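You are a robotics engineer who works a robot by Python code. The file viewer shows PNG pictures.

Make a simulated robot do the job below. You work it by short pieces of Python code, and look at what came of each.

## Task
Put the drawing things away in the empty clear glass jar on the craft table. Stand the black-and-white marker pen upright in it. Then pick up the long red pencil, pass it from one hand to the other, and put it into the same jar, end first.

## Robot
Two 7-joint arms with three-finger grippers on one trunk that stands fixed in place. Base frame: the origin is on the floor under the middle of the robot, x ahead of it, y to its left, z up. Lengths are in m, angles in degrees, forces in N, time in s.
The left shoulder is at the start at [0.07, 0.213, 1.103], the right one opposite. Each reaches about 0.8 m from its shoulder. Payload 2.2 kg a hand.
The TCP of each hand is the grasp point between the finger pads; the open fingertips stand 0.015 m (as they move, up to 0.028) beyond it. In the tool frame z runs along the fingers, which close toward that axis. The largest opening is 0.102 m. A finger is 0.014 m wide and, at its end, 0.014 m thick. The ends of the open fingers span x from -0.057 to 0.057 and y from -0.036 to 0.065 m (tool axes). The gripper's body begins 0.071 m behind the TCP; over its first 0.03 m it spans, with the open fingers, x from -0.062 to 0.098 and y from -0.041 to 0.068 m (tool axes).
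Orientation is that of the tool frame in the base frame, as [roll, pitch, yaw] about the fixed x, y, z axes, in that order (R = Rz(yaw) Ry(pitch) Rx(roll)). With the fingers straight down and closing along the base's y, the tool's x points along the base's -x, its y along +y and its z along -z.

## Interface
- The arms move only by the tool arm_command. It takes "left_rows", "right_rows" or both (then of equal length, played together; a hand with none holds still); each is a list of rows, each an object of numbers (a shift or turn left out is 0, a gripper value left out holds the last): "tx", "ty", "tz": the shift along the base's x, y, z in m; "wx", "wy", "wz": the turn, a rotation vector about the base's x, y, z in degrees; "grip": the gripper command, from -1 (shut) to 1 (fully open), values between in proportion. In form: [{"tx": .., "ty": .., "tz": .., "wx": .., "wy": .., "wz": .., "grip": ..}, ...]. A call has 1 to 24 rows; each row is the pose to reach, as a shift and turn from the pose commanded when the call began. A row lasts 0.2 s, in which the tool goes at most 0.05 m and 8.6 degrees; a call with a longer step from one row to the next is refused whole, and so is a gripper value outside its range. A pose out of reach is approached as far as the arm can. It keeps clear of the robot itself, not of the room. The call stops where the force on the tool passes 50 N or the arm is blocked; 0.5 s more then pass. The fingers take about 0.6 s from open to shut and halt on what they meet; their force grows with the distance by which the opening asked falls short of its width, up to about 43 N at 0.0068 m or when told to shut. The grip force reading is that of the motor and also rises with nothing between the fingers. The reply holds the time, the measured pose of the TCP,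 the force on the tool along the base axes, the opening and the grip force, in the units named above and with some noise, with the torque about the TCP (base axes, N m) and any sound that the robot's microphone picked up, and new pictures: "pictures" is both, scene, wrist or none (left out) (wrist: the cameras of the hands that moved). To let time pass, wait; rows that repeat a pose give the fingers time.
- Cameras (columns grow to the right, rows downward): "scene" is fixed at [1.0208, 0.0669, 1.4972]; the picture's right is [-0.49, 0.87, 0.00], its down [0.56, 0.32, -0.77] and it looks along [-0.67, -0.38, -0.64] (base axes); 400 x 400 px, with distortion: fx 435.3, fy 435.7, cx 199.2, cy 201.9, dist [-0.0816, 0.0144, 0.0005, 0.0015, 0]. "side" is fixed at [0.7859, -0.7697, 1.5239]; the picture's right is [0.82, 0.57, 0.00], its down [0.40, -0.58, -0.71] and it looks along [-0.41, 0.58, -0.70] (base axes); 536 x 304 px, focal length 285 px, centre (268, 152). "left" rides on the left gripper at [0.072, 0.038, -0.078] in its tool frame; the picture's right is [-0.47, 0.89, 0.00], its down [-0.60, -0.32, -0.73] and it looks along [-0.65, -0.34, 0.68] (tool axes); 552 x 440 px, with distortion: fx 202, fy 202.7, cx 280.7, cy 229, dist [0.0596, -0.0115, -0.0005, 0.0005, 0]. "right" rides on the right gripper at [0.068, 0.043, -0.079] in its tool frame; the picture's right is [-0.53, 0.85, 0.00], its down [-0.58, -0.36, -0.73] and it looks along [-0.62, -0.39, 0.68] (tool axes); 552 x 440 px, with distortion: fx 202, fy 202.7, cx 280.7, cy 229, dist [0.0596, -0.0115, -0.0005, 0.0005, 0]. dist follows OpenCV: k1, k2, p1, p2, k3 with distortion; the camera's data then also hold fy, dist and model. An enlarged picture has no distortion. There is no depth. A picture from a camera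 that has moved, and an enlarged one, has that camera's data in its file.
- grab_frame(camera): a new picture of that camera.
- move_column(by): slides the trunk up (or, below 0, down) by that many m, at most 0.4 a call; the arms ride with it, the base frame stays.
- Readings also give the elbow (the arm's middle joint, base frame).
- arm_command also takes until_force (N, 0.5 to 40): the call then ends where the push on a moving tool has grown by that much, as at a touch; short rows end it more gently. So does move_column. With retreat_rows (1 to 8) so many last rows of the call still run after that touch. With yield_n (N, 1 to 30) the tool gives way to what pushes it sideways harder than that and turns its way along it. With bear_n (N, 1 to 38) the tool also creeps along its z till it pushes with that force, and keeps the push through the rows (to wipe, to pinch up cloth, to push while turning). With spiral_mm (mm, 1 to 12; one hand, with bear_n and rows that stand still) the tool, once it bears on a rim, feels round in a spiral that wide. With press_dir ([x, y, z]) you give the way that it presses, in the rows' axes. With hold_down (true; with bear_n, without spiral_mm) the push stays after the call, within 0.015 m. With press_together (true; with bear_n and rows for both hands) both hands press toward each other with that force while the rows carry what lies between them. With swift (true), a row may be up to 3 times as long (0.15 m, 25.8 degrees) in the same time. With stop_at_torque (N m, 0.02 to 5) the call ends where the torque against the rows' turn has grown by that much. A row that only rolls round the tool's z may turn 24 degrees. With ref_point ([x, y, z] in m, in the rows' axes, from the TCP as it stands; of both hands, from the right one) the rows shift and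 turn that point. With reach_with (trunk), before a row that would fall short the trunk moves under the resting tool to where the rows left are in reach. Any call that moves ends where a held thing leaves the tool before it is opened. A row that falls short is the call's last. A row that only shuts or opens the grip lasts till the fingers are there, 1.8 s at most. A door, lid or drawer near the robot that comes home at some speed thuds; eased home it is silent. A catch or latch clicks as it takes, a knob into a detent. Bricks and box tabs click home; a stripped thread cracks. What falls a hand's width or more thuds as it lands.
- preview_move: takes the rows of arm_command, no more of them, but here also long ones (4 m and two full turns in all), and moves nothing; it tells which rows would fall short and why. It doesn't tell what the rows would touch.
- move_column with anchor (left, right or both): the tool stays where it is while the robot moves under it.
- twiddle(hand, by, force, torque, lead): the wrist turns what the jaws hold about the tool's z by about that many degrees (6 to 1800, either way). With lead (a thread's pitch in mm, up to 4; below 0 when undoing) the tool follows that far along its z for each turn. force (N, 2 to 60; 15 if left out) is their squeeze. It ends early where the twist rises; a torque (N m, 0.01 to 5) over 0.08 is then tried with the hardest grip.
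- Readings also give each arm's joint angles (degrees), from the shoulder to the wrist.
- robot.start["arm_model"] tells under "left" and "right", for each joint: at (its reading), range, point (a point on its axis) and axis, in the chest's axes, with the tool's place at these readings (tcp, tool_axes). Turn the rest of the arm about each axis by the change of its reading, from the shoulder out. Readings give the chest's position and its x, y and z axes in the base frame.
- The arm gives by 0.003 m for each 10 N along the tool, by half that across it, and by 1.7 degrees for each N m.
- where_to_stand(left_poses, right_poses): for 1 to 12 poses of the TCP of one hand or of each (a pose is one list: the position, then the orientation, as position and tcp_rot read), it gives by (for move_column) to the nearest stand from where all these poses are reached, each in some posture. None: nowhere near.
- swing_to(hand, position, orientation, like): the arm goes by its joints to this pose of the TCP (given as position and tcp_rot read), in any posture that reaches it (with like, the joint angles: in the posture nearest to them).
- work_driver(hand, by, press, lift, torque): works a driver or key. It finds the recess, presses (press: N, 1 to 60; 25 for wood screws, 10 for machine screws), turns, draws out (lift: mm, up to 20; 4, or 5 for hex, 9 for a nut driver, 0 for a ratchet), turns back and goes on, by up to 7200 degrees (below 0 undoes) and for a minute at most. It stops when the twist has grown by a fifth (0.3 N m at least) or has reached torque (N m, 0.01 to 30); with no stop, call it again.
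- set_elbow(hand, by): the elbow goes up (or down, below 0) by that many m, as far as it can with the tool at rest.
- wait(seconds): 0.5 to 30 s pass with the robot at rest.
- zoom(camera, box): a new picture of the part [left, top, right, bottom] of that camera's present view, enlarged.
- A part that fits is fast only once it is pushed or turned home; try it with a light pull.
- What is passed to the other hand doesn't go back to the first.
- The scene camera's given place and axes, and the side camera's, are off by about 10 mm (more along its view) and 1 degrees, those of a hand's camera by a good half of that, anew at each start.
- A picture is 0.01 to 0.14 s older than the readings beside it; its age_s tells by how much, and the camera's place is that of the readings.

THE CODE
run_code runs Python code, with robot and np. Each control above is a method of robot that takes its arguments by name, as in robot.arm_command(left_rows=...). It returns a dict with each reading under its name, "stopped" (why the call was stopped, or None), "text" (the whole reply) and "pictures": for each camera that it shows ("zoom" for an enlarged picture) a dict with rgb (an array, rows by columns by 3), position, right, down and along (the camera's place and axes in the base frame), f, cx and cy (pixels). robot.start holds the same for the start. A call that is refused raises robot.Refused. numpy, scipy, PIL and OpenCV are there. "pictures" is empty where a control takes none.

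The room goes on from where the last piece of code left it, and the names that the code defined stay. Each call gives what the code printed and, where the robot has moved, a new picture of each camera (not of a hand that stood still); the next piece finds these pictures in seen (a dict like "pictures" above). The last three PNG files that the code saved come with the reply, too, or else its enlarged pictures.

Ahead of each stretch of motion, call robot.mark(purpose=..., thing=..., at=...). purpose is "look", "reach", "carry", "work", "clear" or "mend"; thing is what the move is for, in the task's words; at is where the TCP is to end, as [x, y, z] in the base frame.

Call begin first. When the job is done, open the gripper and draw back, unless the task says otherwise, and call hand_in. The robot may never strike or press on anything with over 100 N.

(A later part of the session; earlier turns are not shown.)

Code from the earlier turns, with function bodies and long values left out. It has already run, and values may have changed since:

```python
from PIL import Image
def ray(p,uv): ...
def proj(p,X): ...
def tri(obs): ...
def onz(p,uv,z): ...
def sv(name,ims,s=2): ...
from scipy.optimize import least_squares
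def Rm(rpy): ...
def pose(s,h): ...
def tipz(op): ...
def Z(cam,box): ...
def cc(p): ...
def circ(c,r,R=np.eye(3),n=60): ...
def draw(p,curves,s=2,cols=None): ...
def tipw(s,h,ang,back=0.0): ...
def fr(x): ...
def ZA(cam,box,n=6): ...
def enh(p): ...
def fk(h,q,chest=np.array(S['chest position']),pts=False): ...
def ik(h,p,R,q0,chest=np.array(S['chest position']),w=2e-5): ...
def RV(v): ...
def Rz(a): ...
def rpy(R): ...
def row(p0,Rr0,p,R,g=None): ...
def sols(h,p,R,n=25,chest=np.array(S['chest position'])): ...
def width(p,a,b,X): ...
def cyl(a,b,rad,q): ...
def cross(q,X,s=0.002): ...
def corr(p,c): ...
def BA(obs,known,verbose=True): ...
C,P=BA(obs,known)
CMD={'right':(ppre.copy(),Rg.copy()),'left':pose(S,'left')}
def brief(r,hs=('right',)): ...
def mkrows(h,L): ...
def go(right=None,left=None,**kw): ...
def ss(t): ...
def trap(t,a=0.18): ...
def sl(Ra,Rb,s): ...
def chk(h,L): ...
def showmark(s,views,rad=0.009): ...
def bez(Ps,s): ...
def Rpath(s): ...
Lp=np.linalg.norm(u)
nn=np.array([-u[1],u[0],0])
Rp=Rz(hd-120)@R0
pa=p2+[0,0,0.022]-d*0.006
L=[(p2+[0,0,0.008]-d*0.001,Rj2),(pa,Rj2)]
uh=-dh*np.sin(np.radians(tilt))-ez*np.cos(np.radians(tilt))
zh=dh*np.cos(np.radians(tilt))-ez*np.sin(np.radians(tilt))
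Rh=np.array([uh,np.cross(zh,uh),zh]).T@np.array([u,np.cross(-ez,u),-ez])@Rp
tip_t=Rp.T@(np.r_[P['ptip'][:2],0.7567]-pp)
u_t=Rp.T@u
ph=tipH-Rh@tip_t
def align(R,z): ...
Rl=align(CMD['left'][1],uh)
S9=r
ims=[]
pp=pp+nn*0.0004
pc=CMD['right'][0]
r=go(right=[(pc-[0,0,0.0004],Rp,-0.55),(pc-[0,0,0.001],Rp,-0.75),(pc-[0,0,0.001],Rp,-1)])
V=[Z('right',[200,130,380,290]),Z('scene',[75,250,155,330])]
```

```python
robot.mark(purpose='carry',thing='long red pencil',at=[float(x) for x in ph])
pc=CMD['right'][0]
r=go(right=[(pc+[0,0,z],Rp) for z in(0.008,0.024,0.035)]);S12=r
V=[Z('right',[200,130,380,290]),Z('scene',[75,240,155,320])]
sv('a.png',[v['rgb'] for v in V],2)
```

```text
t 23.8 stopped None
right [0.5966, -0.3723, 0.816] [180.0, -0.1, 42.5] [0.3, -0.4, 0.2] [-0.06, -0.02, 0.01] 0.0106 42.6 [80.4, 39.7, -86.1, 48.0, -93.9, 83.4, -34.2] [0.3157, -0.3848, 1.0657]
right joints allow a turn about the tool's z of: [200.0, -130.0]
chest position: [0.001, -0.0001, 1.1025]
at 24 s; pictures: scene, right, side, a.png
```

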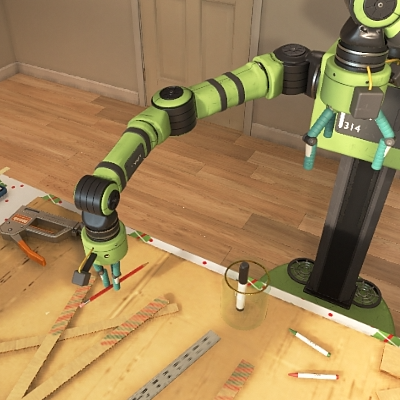

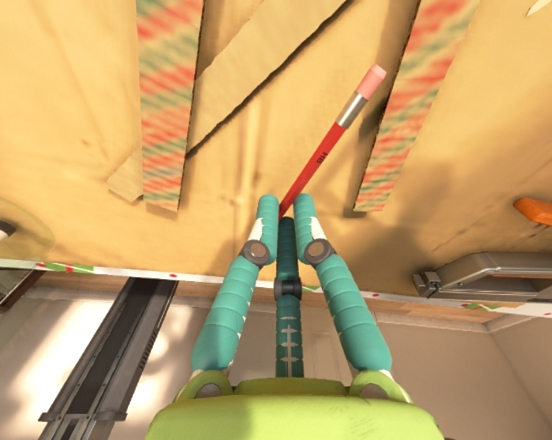

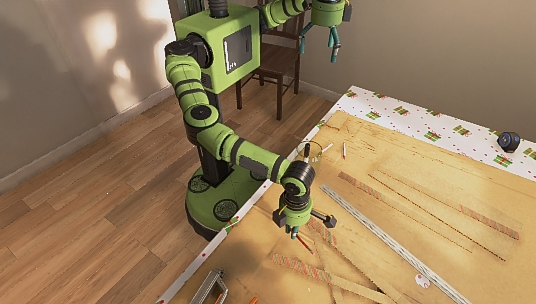

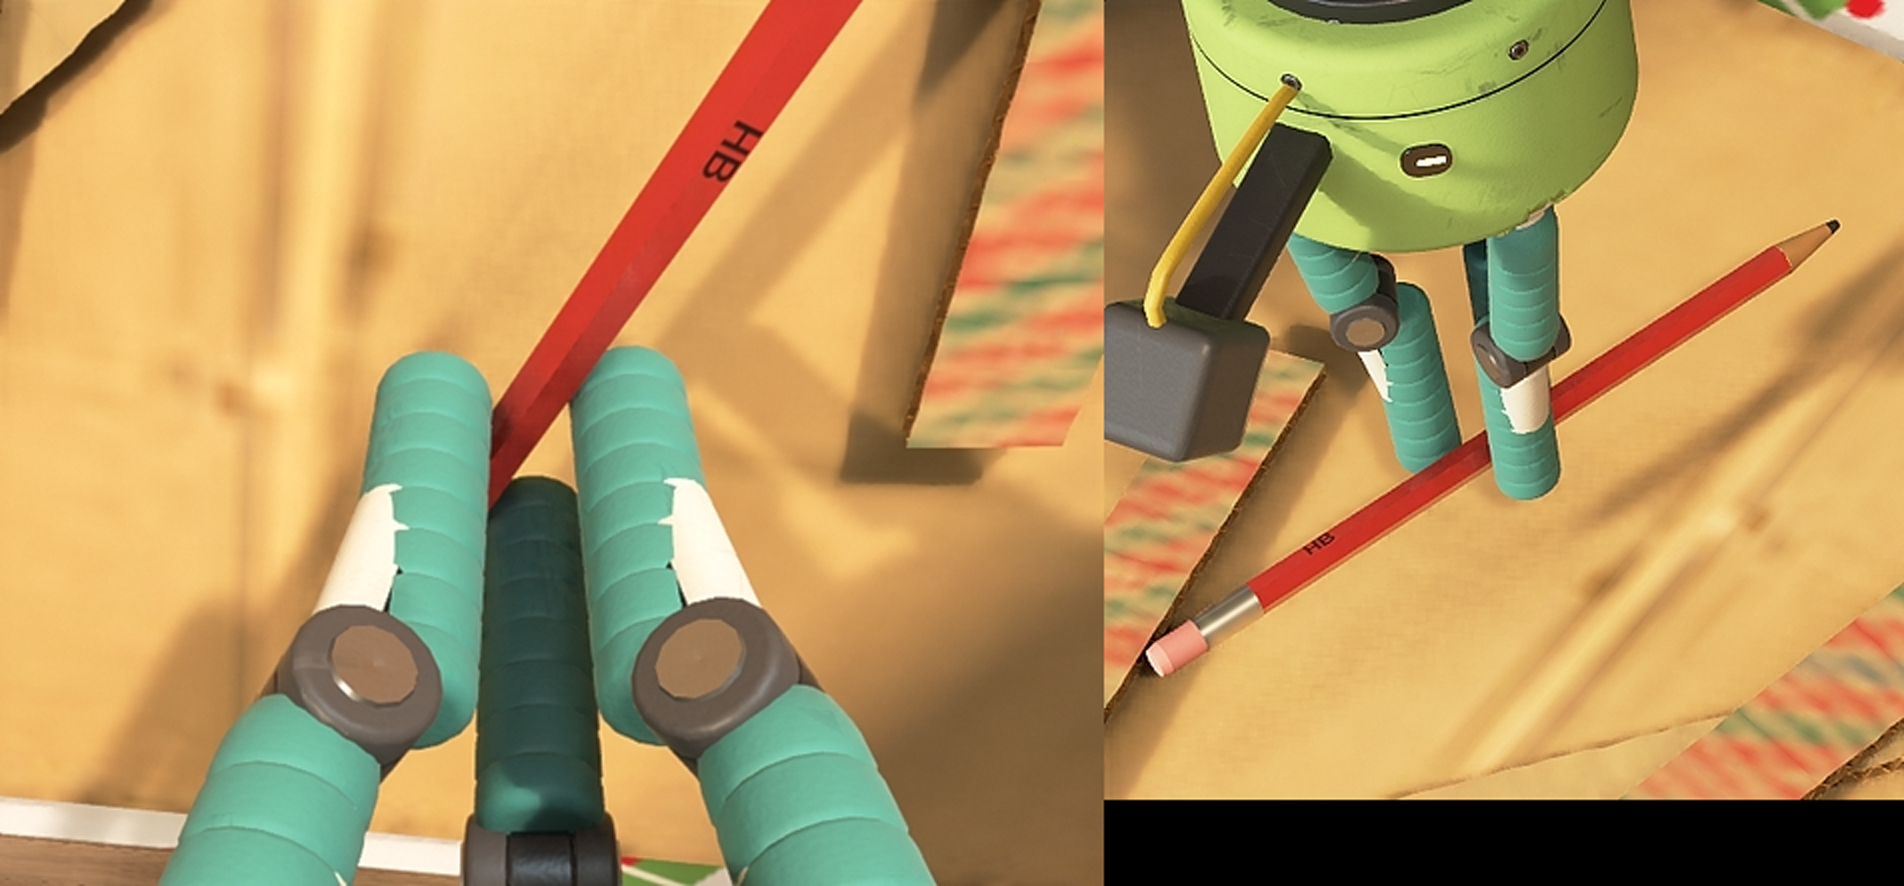

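```python
tipH=np.array([0.505,-0.120,1.06]);ph=tipH-Rh@tip_t;plh=tipH+uh*0.014
pr0=CMD['right'][0];pl0,Rl0=CMD['left'];plp=plh-uh*0.058
n=18;LR=[];LL=[]
for i in range(1,n+1):
    t=i/n;s=trap(t,0.18)
    LR.append((bez([pr0,pr0+[-0.025,0.025,0.07],ph+[0.01,-0.05,-0.04],ph],s),sl(Rp,Rh,s)))
    s2=trap((t-0.3)/0.7,0.35)
    LL.append((pl0+(plp-pl0)*s2,sl(Rl0,Rl,s2),1-1.2*ss((t-0.5)/0.25)))
chk('right',LR);chk('left',LL)
for a,b in zip(LR,LL):
    T=a[0]+a[1]@tip_t;print(T,T+a[1]@u_t*Lp,b[1].T@(T-b[0]),a[0]+a[1]@[0.095,0.06,-0.08])
pv=robot.preview_move(right_rows=mkrows('right',LR+[LR[-1]]),left_rows=mkrows('left',LL+[(plh,Rl)]))['text'];print(pv)
if pv.startswith('every'):
    robot.mark(purpose='carry',thing='long red pencil',at=[float(x) for x in ph])
    r=go(right=LR,left=LL);S13=r
```

```text
[(0.002, 1.0), (0.008, 3.0), (0.013, 5.0), (0.018, 6.5), (0.019, 6.5), (0.02, 6.5), (0.021, 6.5), (0.021, 6.5), (0.021, 6.5), (0.021, 6.5), (0.021, 6.5), (0.02, 6.5), (0.019, 6.5), (0.018, 6.5), (0.016, 6.5), (0.012, 5.0), (0.006, 3.0), (0.002, 1.0)]
[(0.0, 0.0), (0.0, 0.0), (0.0, 0.0), (0.0, 0.0), (0.0, 0.0), (0.001, 0.2), (0.004, 1.1), (0.007, 2.0), (0.01, 3.0), (0.013, 4.0), (0.015, 4.3), (0.015, 4.3), (0.015, 4.3), (0.014, 4.2), (0.012, 3.4), (0.008, 2.4), (0.005, 1.5), (0.002, 0.5)]
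[ 0.5077 -0.3388  0.7947] [ 0.6727 -0.3929  0.7933] [-0.055  -0.3256  0.3666] [ 0.7054 -0.3532  0.8977]
[ 0.5062 -0.3319  0.8037] [ 0.6687 -0.3927  0.7979] [-0.0535 -0.3187  0.3576] [ 0.7047 -0.3573  0.9028]
[ 0.5036 -0.3196  0.819 ] [ 0.6612 -0.391   0.8055] [-0.0509 -0.3064  0.3423] [ 0.7025 -0.3632  0.9109]
[ 0.5002 -0.3028  0.8389] [ 0.6503 -0.3868  0.8152] [-0.0476 -0.2896  0.3224] [ 0.6974 -0.3692  0.9203]
[ 0.4969 -0.285   0.8592] [ 0.6379 -0.3802  0.8247] [-0.0444 -0.2718  0.3021] [ 0.6899 -0.3734  0.9287]
[ 0.4939 -0.2666  0.8796] [ 0.6245 -0.3716  0.8341] [-0.0413 -0.2522  0.2821] [ 0.6804 -0.3759  0.9362]
[ 0.4913 -0.2481  0.8999] [ 0.6102 -0.3612  0.8433] [-0.0378 -0.2264  0.2638] [ 0.669  -0.3766  0.9426]
[ 0.4892 -0.2296  0.92  ] [ 0.5954 -0.3491  0.8522] [-0.0338 -0.1952  0.2462] [ 0.6558 -0.3758  0.9481]
[ 0.4878 -0.2117  0.9398] [ 0.5803 -0.3356  0.861 ] [-0.0293 -0.1601  0.2279] [ 0.6413 -0.3734  0.9527]
[ 0.487  -0.1945  0.959 ] [ 0.5653 -0.3209  0.8695] [-0.024  -0.1228  0.2072] [ 0.6256 -0.3696  0.9564]
[ 0.4871 -0.1783  0.9776] [ 0.5505 -0.3054  0.8778] [-0.0186 -0.0884  0.1835] [ 0.6091 -0.3645  0.9593]
[ 0.488  -0.1634  0.9953] [ 0.5362 -0.2892  0.8859] [-0.0134 -0.0593  0.1574] [ 0.592  -0.3582  0.9614]
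[ 0.49   -0.1501  1.0121] [ 0.5229 -0.2727  0.8937] [-0.0084 -0.0356  0.1297] [ 0.5747 -0.3508  0.9628]
[ 0.493  -0.1387  1.0278] [ 0.5106 -0.2561  0.9012] [-0.004  -0.0177  0.1016] [ 0.5575 -0.3426  0.9635]
[ 0.4971 -0.1293  1.0422] [ 0.4999 -0.2399  0.9084] [-0.0014 -0.0071  0.0761] [ 0.5409 -0.3338  0.9636]
[ 0.5012 -0.1236  1.0524] [ 0.4927 -0.2276  0.9137] [-0.0004 -0.0023  0.0578] [ 0.5285 -0.3266  0.9634]
[ 0.504  -0.1208  1.0582] [ 0.4889 -0.2204  0.9168] [-0.0001 -0.0004  0.0474] [ 0.5214 -0.3222  0.9631]
[ 0.505 -0.12   1.06 ] [ 0.4877 -0.2181  0.9178] [-0.    -0.     0.044] [ 0.519  -0.3207  0.963 ]
every row is in reach
t 27.7 stopped None
right [0.4878, -0.1902, 0.9988] [-128.8, 24.3, -28.2] [0.5, 0.1, -0.3] [0.04, -0.03, -0.03] 0.0106 42.2 [74.8, 67.4, -67.2, 100.4, -50.9, 63.9, 64.5] [0.2092, -0.4817, 1.0723]
left [0.5095, -0.0939, 1.0946] [-145.6, -5.9, 178.2] [-0.4, -0.4, -0.2] [0.01, 0.03, 0.01] 0.0391 0.1 [101.9, 8.0, -74.6, 62.6, -63.8, 84.2, -120.2] [0.3646, 0.2289, 1.1717]
left joints allow a turn about the tool's z of: [50.0, -330.0]
right joints allow a turn about the tool's z of: [110.0, -240.0]
chest position: [-0.0006, 0.0, 1.1032]
at 28 s; pictures: scene, right, left, side
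```

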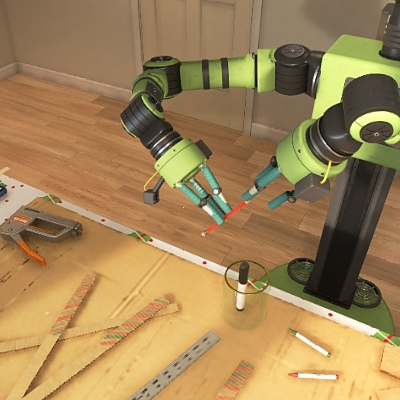

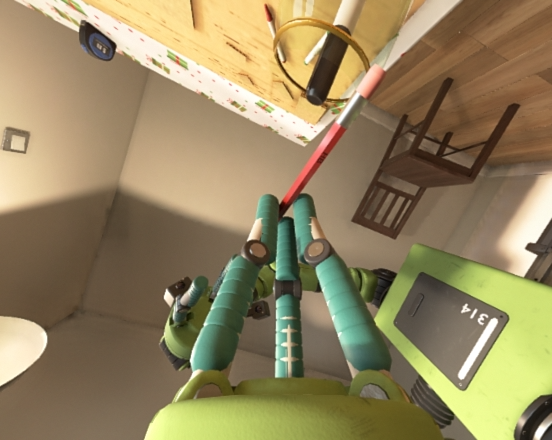

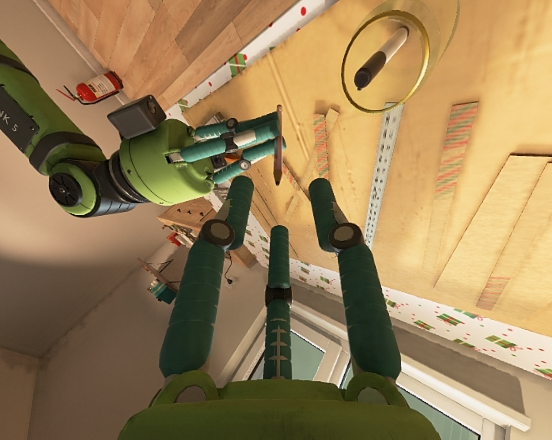

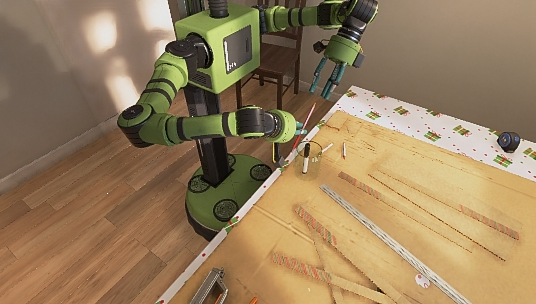

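```python
V=[Z('scene',[195,155,295,245]),Z('side',[285,70,345,160]),Z('left',[215,90,345,240])]
ims=[]
for p in V:
    q=cc(p);ims.append(draw(p,cyl(tipH,tipH+uh*Lp,0.0036,q)+[(q,circ(tipw(S13,'left',a,0.0015),0.007)) for a in(90,210,-30)],3))
for nm,i in zip('abc',ims): Image.fromarray(i).save(nm+'.png')
```

```text
at 28 s; pictures: a.png, b.png, c.png
```

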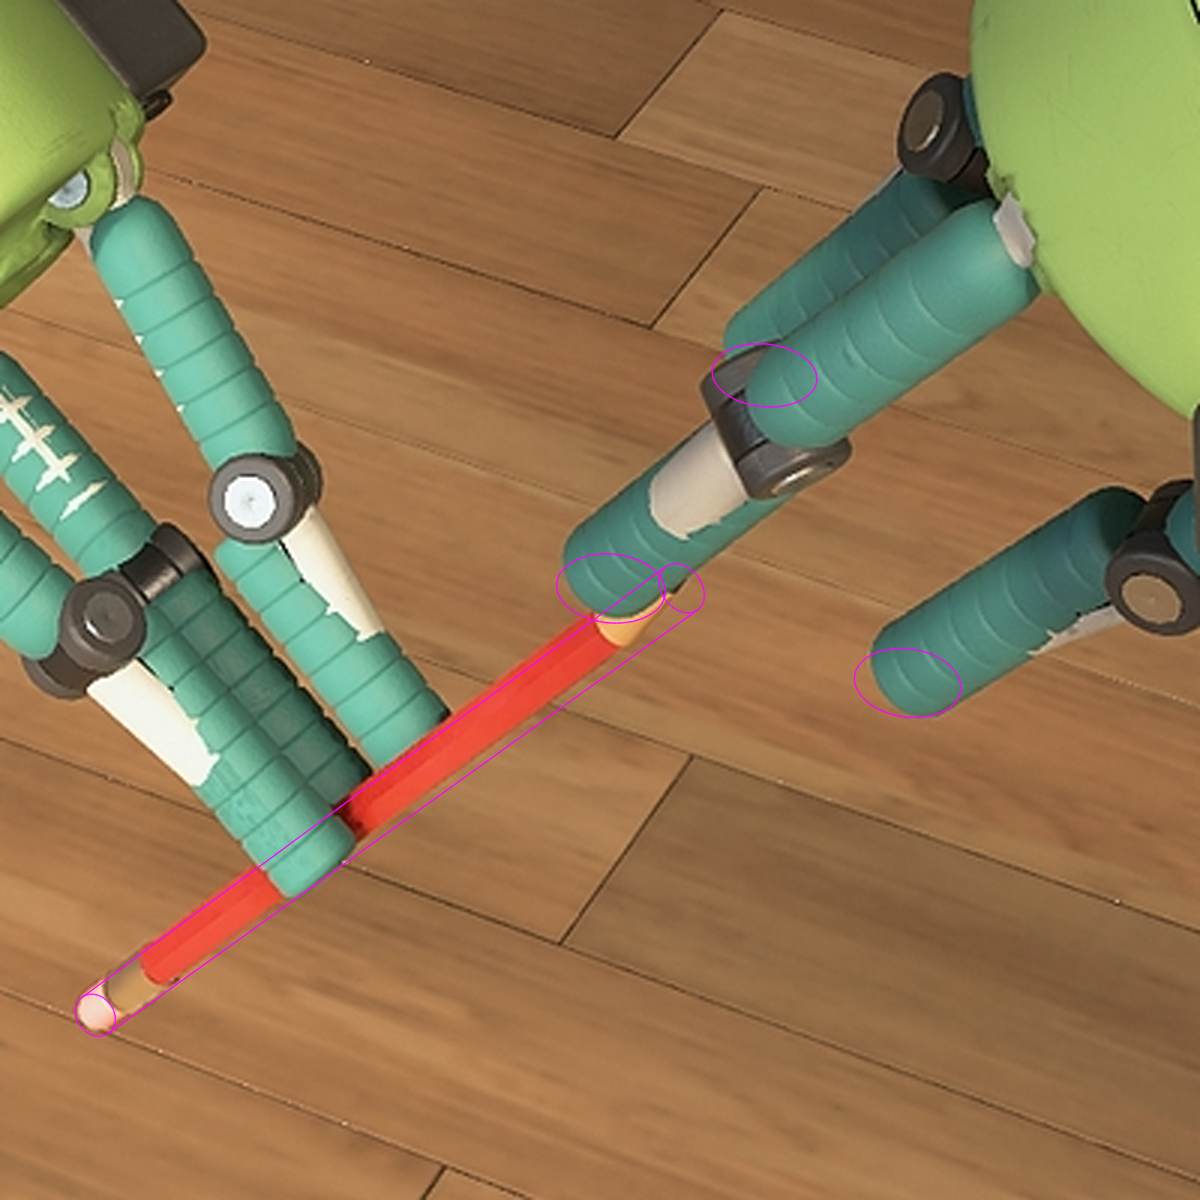

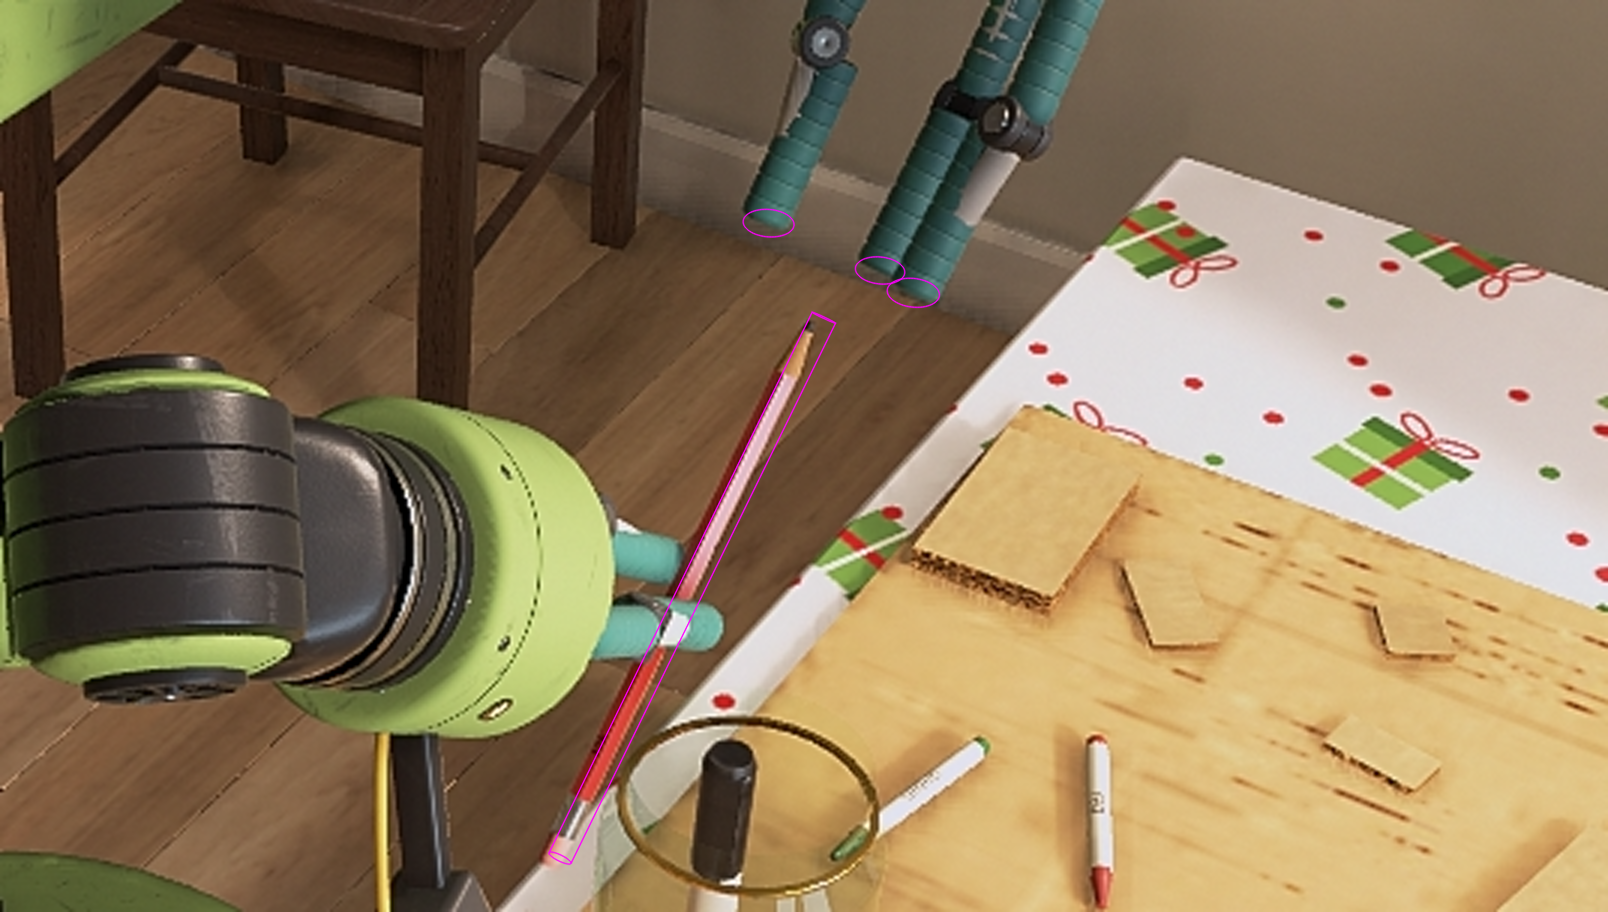

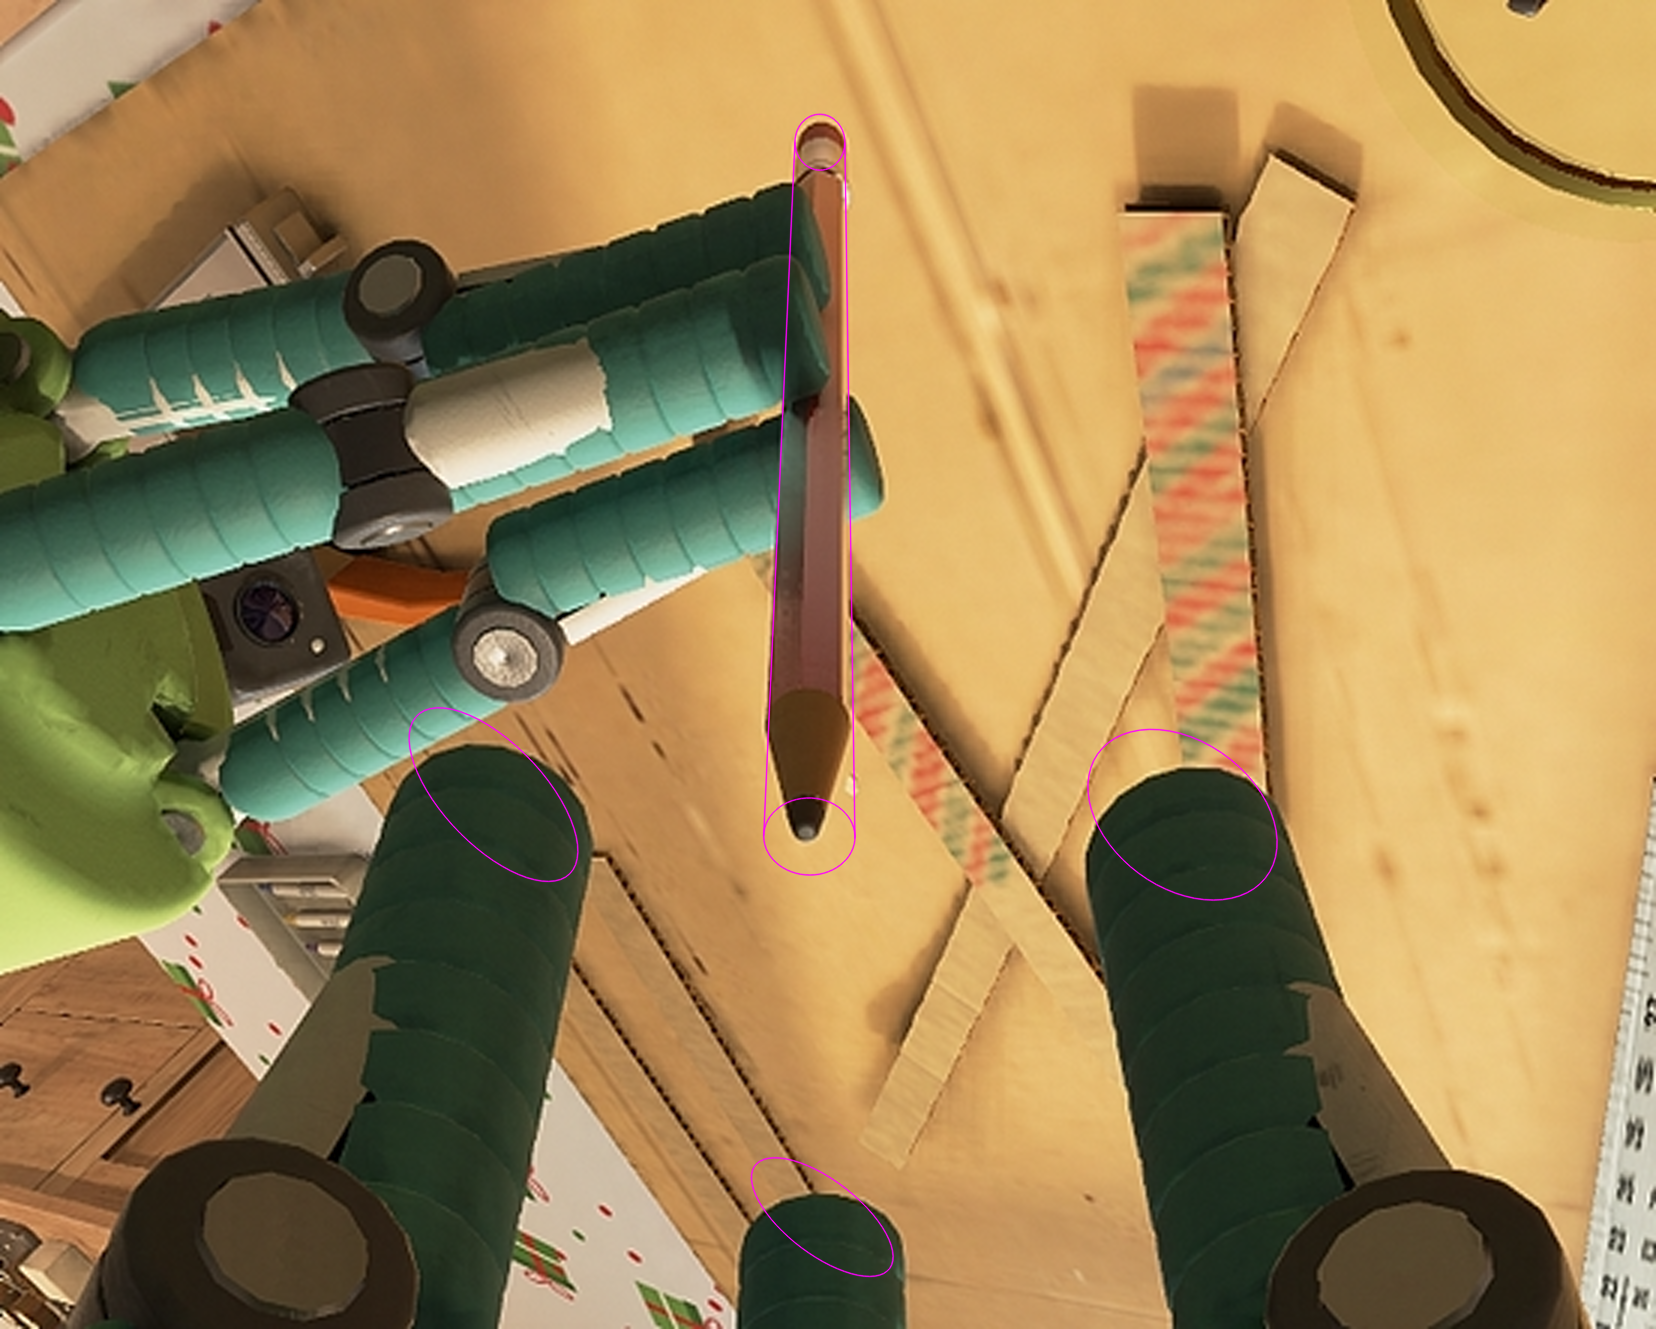

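```python
def linefit(ob,X0,U0):
    a=np.cross(U0,[1,0,0]);a/=np.linalg.norm(a);b=np.cross(U0,a)
    def f(x):
        X=X0+a*x[0]+b*x[1];U=U0+a*x[2]+b*x[3];r=[]
        for p,uv in ob:
            o,dd=ray(cc(p),uv);m=np.cross(dd,U);r.append((X-o)@m/np.linalg.norm(m))
        return np.array(r)*1000
    s=least_squares(f,np.zeros(4));x=s.x;U=U0+a*x[2]+b*x[3]
    return X0+a*x[0]+b*x[1],U/np.linalg.norm(U),s.fun.round(1)
ob=[(V[0],(610/3,631/3)),(V[0],(95/3,1015/3)),(V[1],(811/3,325/3)),(V[1],(552/3,862/3)),(V[2],(804/3,831/3)),(V[2],(819/3,148/3))]
X,U,e=linefit(ob,tipH,uh);print(X-tipH,np.degrees(U-uh),e)
pm,Rm_=pose(S13,'left');print(pm-plp,Rm_[:,2]-uh)
off=pm-plp
plh=X+U*0.013-off;Rl=align(Rl,U)
robot.mark(purpose='reach',thing='long red pencil',at=[float(x) for x in plh])
r=go(left=[(plp+(plh-plp)*s,Rl,g) for s,g in((0.12,-0.2),(0.42,-0.3),(0.75,-0.5),(0.93,-0.5),(1,-0.5))]);S14=r
V=[Z('scene',[205,165,280,240]),Z('side',[290,80,335,135]),Z('left',[225,140,335,280])]
ims=[];pm,Rm_=pose(r,'left')
for p in V:
    q=cc(p);ims.append(draw(p,cyl(pm-Rm_[:,2]*0.013,pm+Rm_[:,2]*0.16,0.0036,q)+[(q,circ(tipw(r,'left',a,0.0015),0.007,Rm_)) for a in(90,210,-30)],2))
sv('a.png',ims[:2],1);sv('b.png',ims[2:],1)
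```

```text
[-0.0021  0.0001  0.0002] [ 0.1376  0.1416 -0.1138] [-0.6 -0.1 -0.2 -0.1 -0.6 -0.3]
[ 0.0001  0.0012 -0.0014] [-0.0029  0.0028 -0.0016]
t 29.0 stopped None
left [0.5015, -0.1254, 1.05] [-145.8, -5.7, 178.1] [0.7, -0.4, 0.4] [0.0, 0.0, 0.03] 0.0229 0.1 [97.7, 5.7, -76.9, 65.8, -67.1, 78.2, -118.0] [0.3688, 0.2161, 1.1494]
left joints allow a turn about the tool's z of: [50.0, -330.0]
chest position: [-0.0007, -0.0001, 1.1032]
at 29 s; pictures: scene, left, side, a.png, b.png
```

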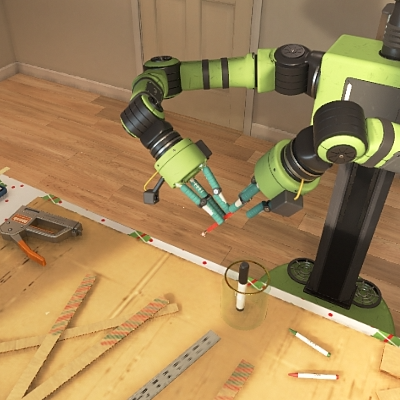

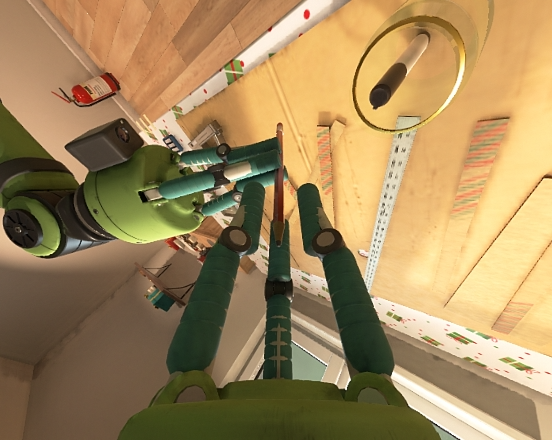

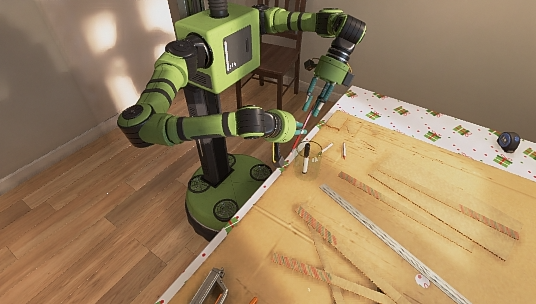

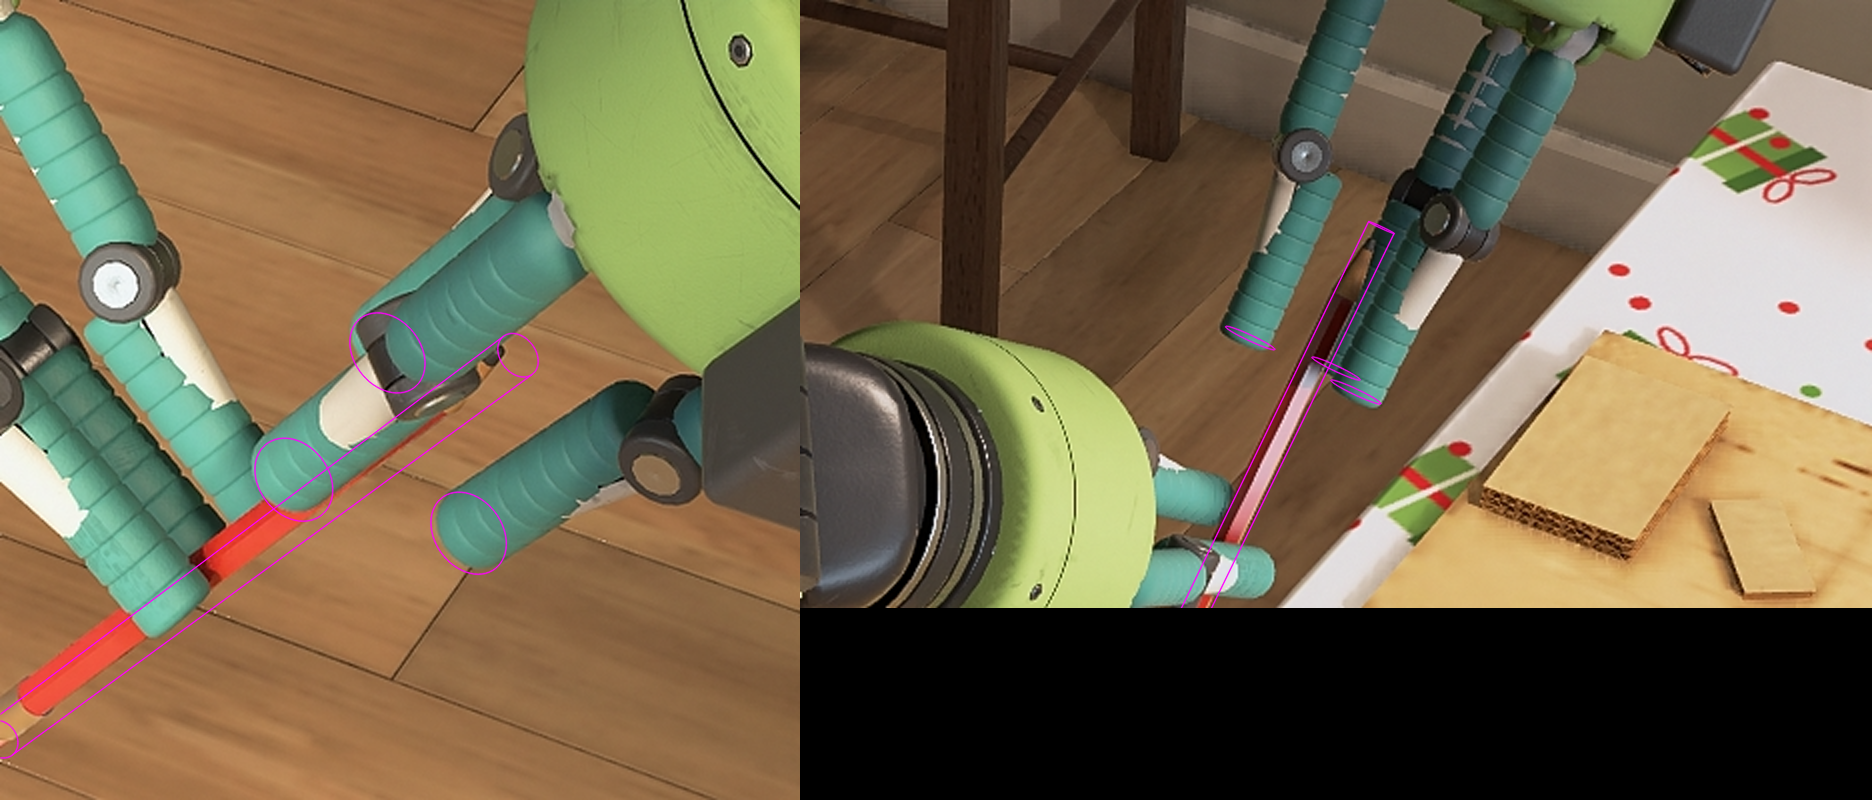

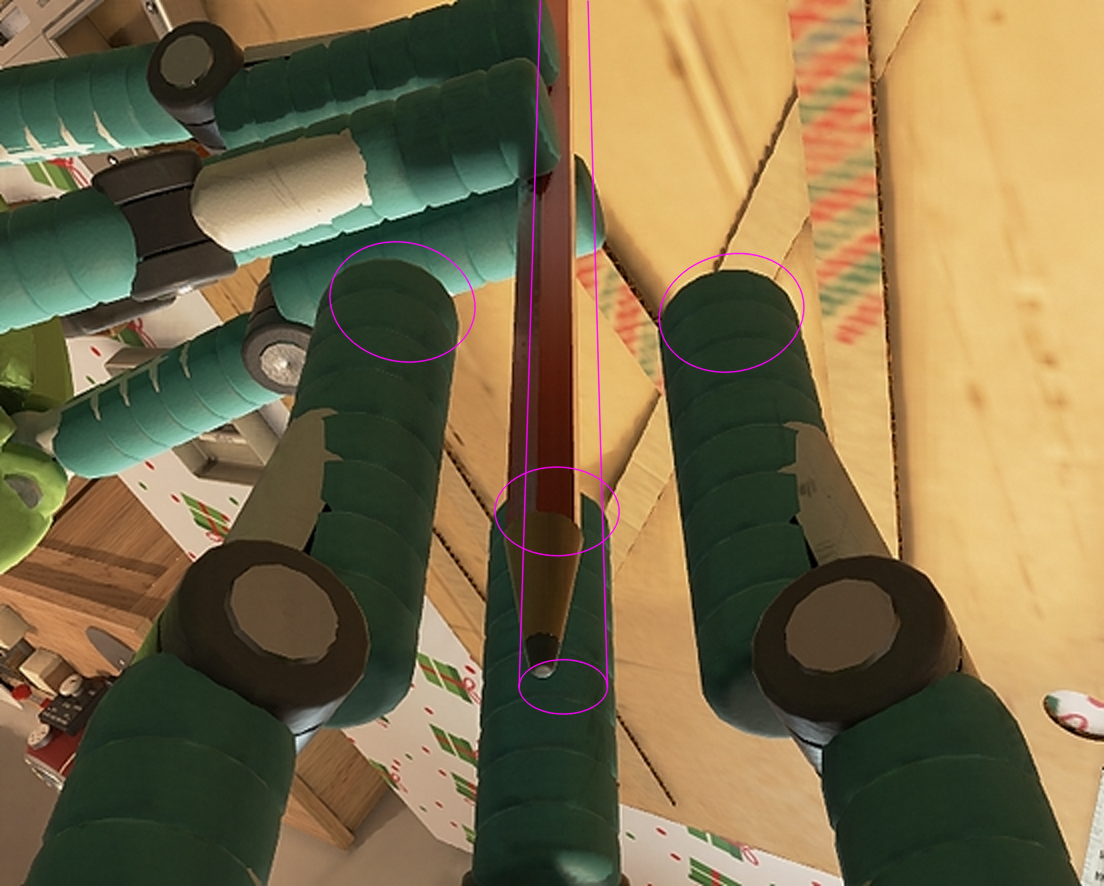

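```python
plh2=plh+Rl@(np.array([0.47,-0.89,0])*0.0014+[0,0,0.0015])
r=go(left=[(plh2,Rl,-0.6),(plh2,Rl,-0.72),(plh2,Rl,-1)]);S15=r
brief(r,('right',))
V=[Z('scene',[195,165,280,250]),Z('side',[290,80,335,135]),Z('left',[225,110,335,280])]
sv('a.png',[v['rgb'] for v in V[:2]],2);sv('b.png',[V[2]['rgb']],2)
```

```text
t 30.1 stopped None
left [0.501, -0.1287, 1.0496] [-145.7, -5.7, 178.3] [0.2, 0.2, -0.7] [0.0, 0.0, 0.06] 0.0041 42.4 [97.8, 5.2, -77.0, 65.6, -67.2, 78.1, -117.8] [0.3696, 0.2133, 1.1492]
left joints allow a turn about the tool's z of: [50.0, -330.0]
chest position: [-0.0007, -0.0001, 1.1032]
t 30.1 stopped None
right [0.4877, -0.1907, 0.9991] [-128.6, 24.2, -28.0] [-1.0, -0.5, 1.6] [0.07, -0.03, 0.0] 0.0106 40.9 [74.7, 67.5, -67.2, 100.4, -50.7, 63.9, 64.3] [0.2092, -0.4817, 1.0723]
left joints allow a turn about the tool's z of: [50.0, -330.0]
chest position: [-0.0007, -0.0001, 1.1032]
at 30 s; pictures: scene, left, side, a.png, b.png
```

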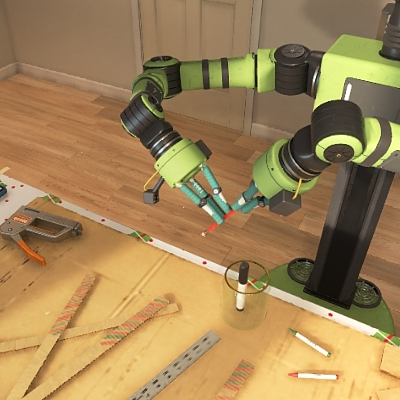

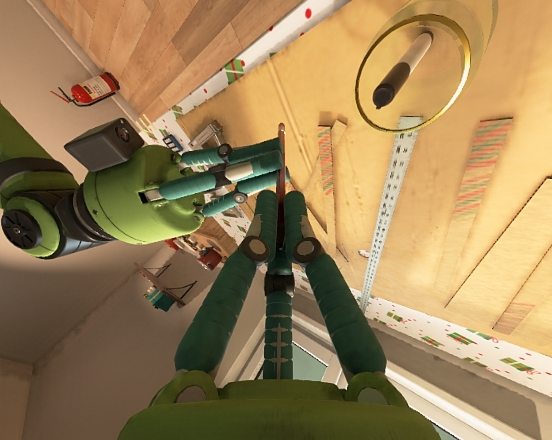

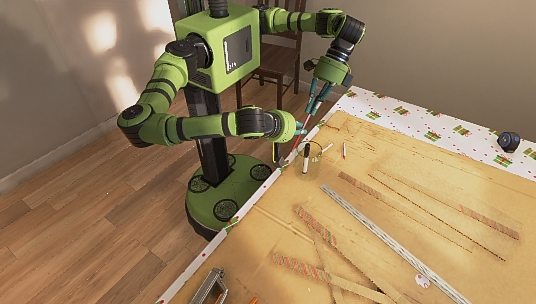

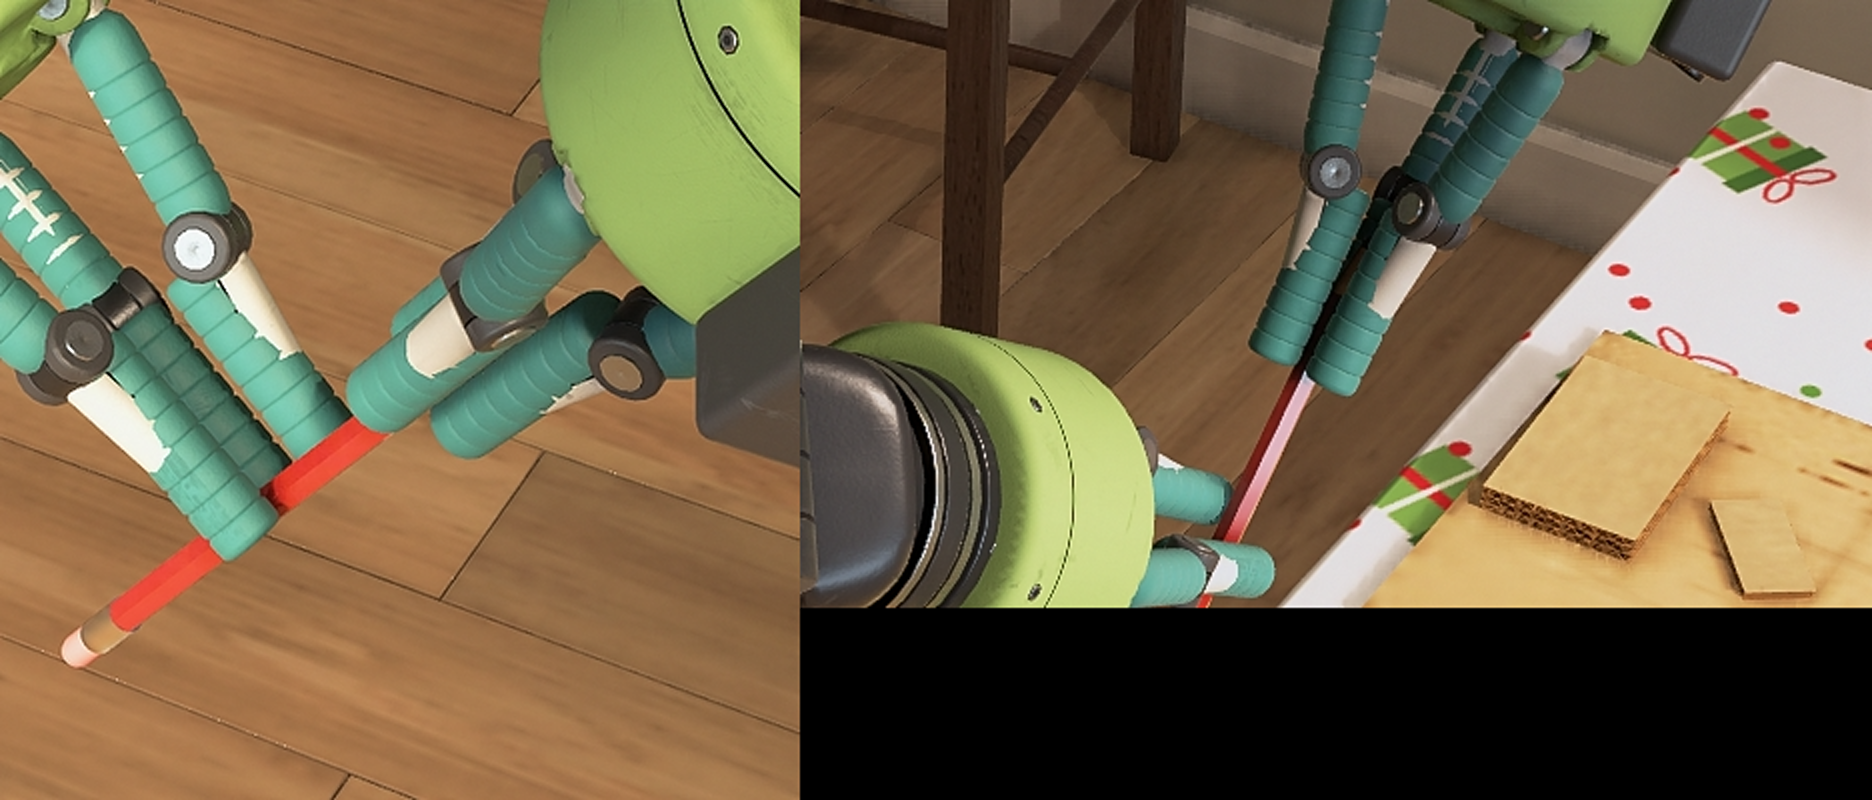

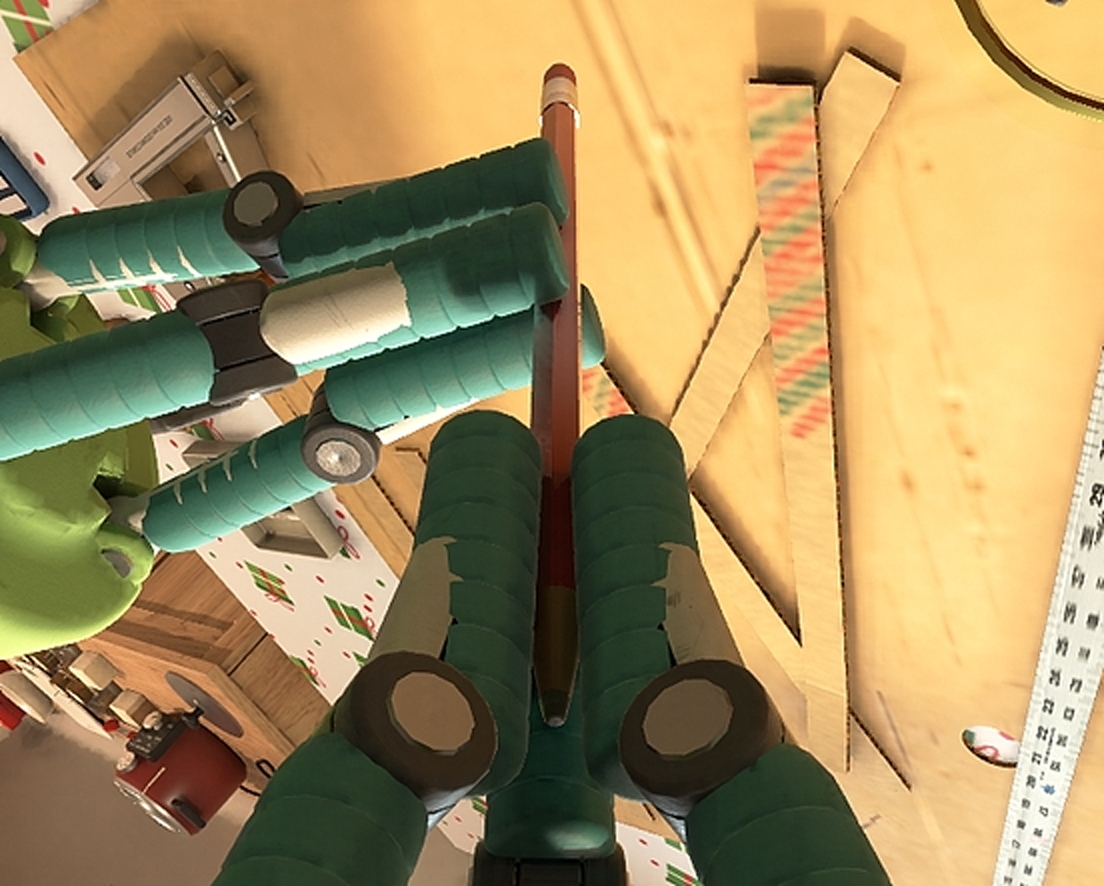

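```python
prb=ph-zh*0.12
robot.mark(purpose='clear',thing='long red pencil',at=[float(x) for x in prb])
r=go(right=[(ph,Rh,-0.3)]+[(ph-zh*0.12*s,Rh,g) for s,g in((0.06,-0.3),(0.22,-0.3),(0.48,0.3),(0.74,1),(0.92,1),(1,1))]);S16=r
brief(r,('left',))
V=[Z('scene',[195,165,280,250]),Z('left',[225,110,335,280]),ZA('scene',[200,245,292,337],3),ZA('side',[283,132,335,184],3),ZA('left',[345,0,505,140],3)]
sv('a.png',[v['rgb'] for v in V[:2]],2);sv('b.png',[v['rgb'] for v in V[2:4]],2);sv('c.png',[V[4]['rgb']],2)
```

```text
t 32.4 stopped None
right [0.4711, -0.2872, 1.0672] [-128.7, 24.2, -28.2] [0.3, 0.6, 0.0] [0.01, 0.02, 0.01] 0.0994 0.1 [80.3, 74.0, -61.2, 89.2, -43.9, 82.8, 59.7] [0.174, -0.4958, 1.0992]
right joints allow a turn about the tool's z of: [110.0, -240.0]
chest position: [-0.0006, -0.0001, 1.1032]
t 32.4 stopped None
left [0.501, -0.1286, 1.0496] [-145.8, -5.8, 178.1] [-0.2, 0.0, -0.3] [0.01, 0.01, 0.0] 0.0041 42.7 [97.7, 5.2, -77.0, 65.6, -67.1, 78.1, -117.9] [0.3686, 0.2136, 1.1494]
right joints allow a turn about the tool's z of: [110.0, -240.0]
chest position: [-0.0006, -0.0001, 1.1032]
at 32 s; pictures: scene, right, side, a.png, b.png, c.png
```

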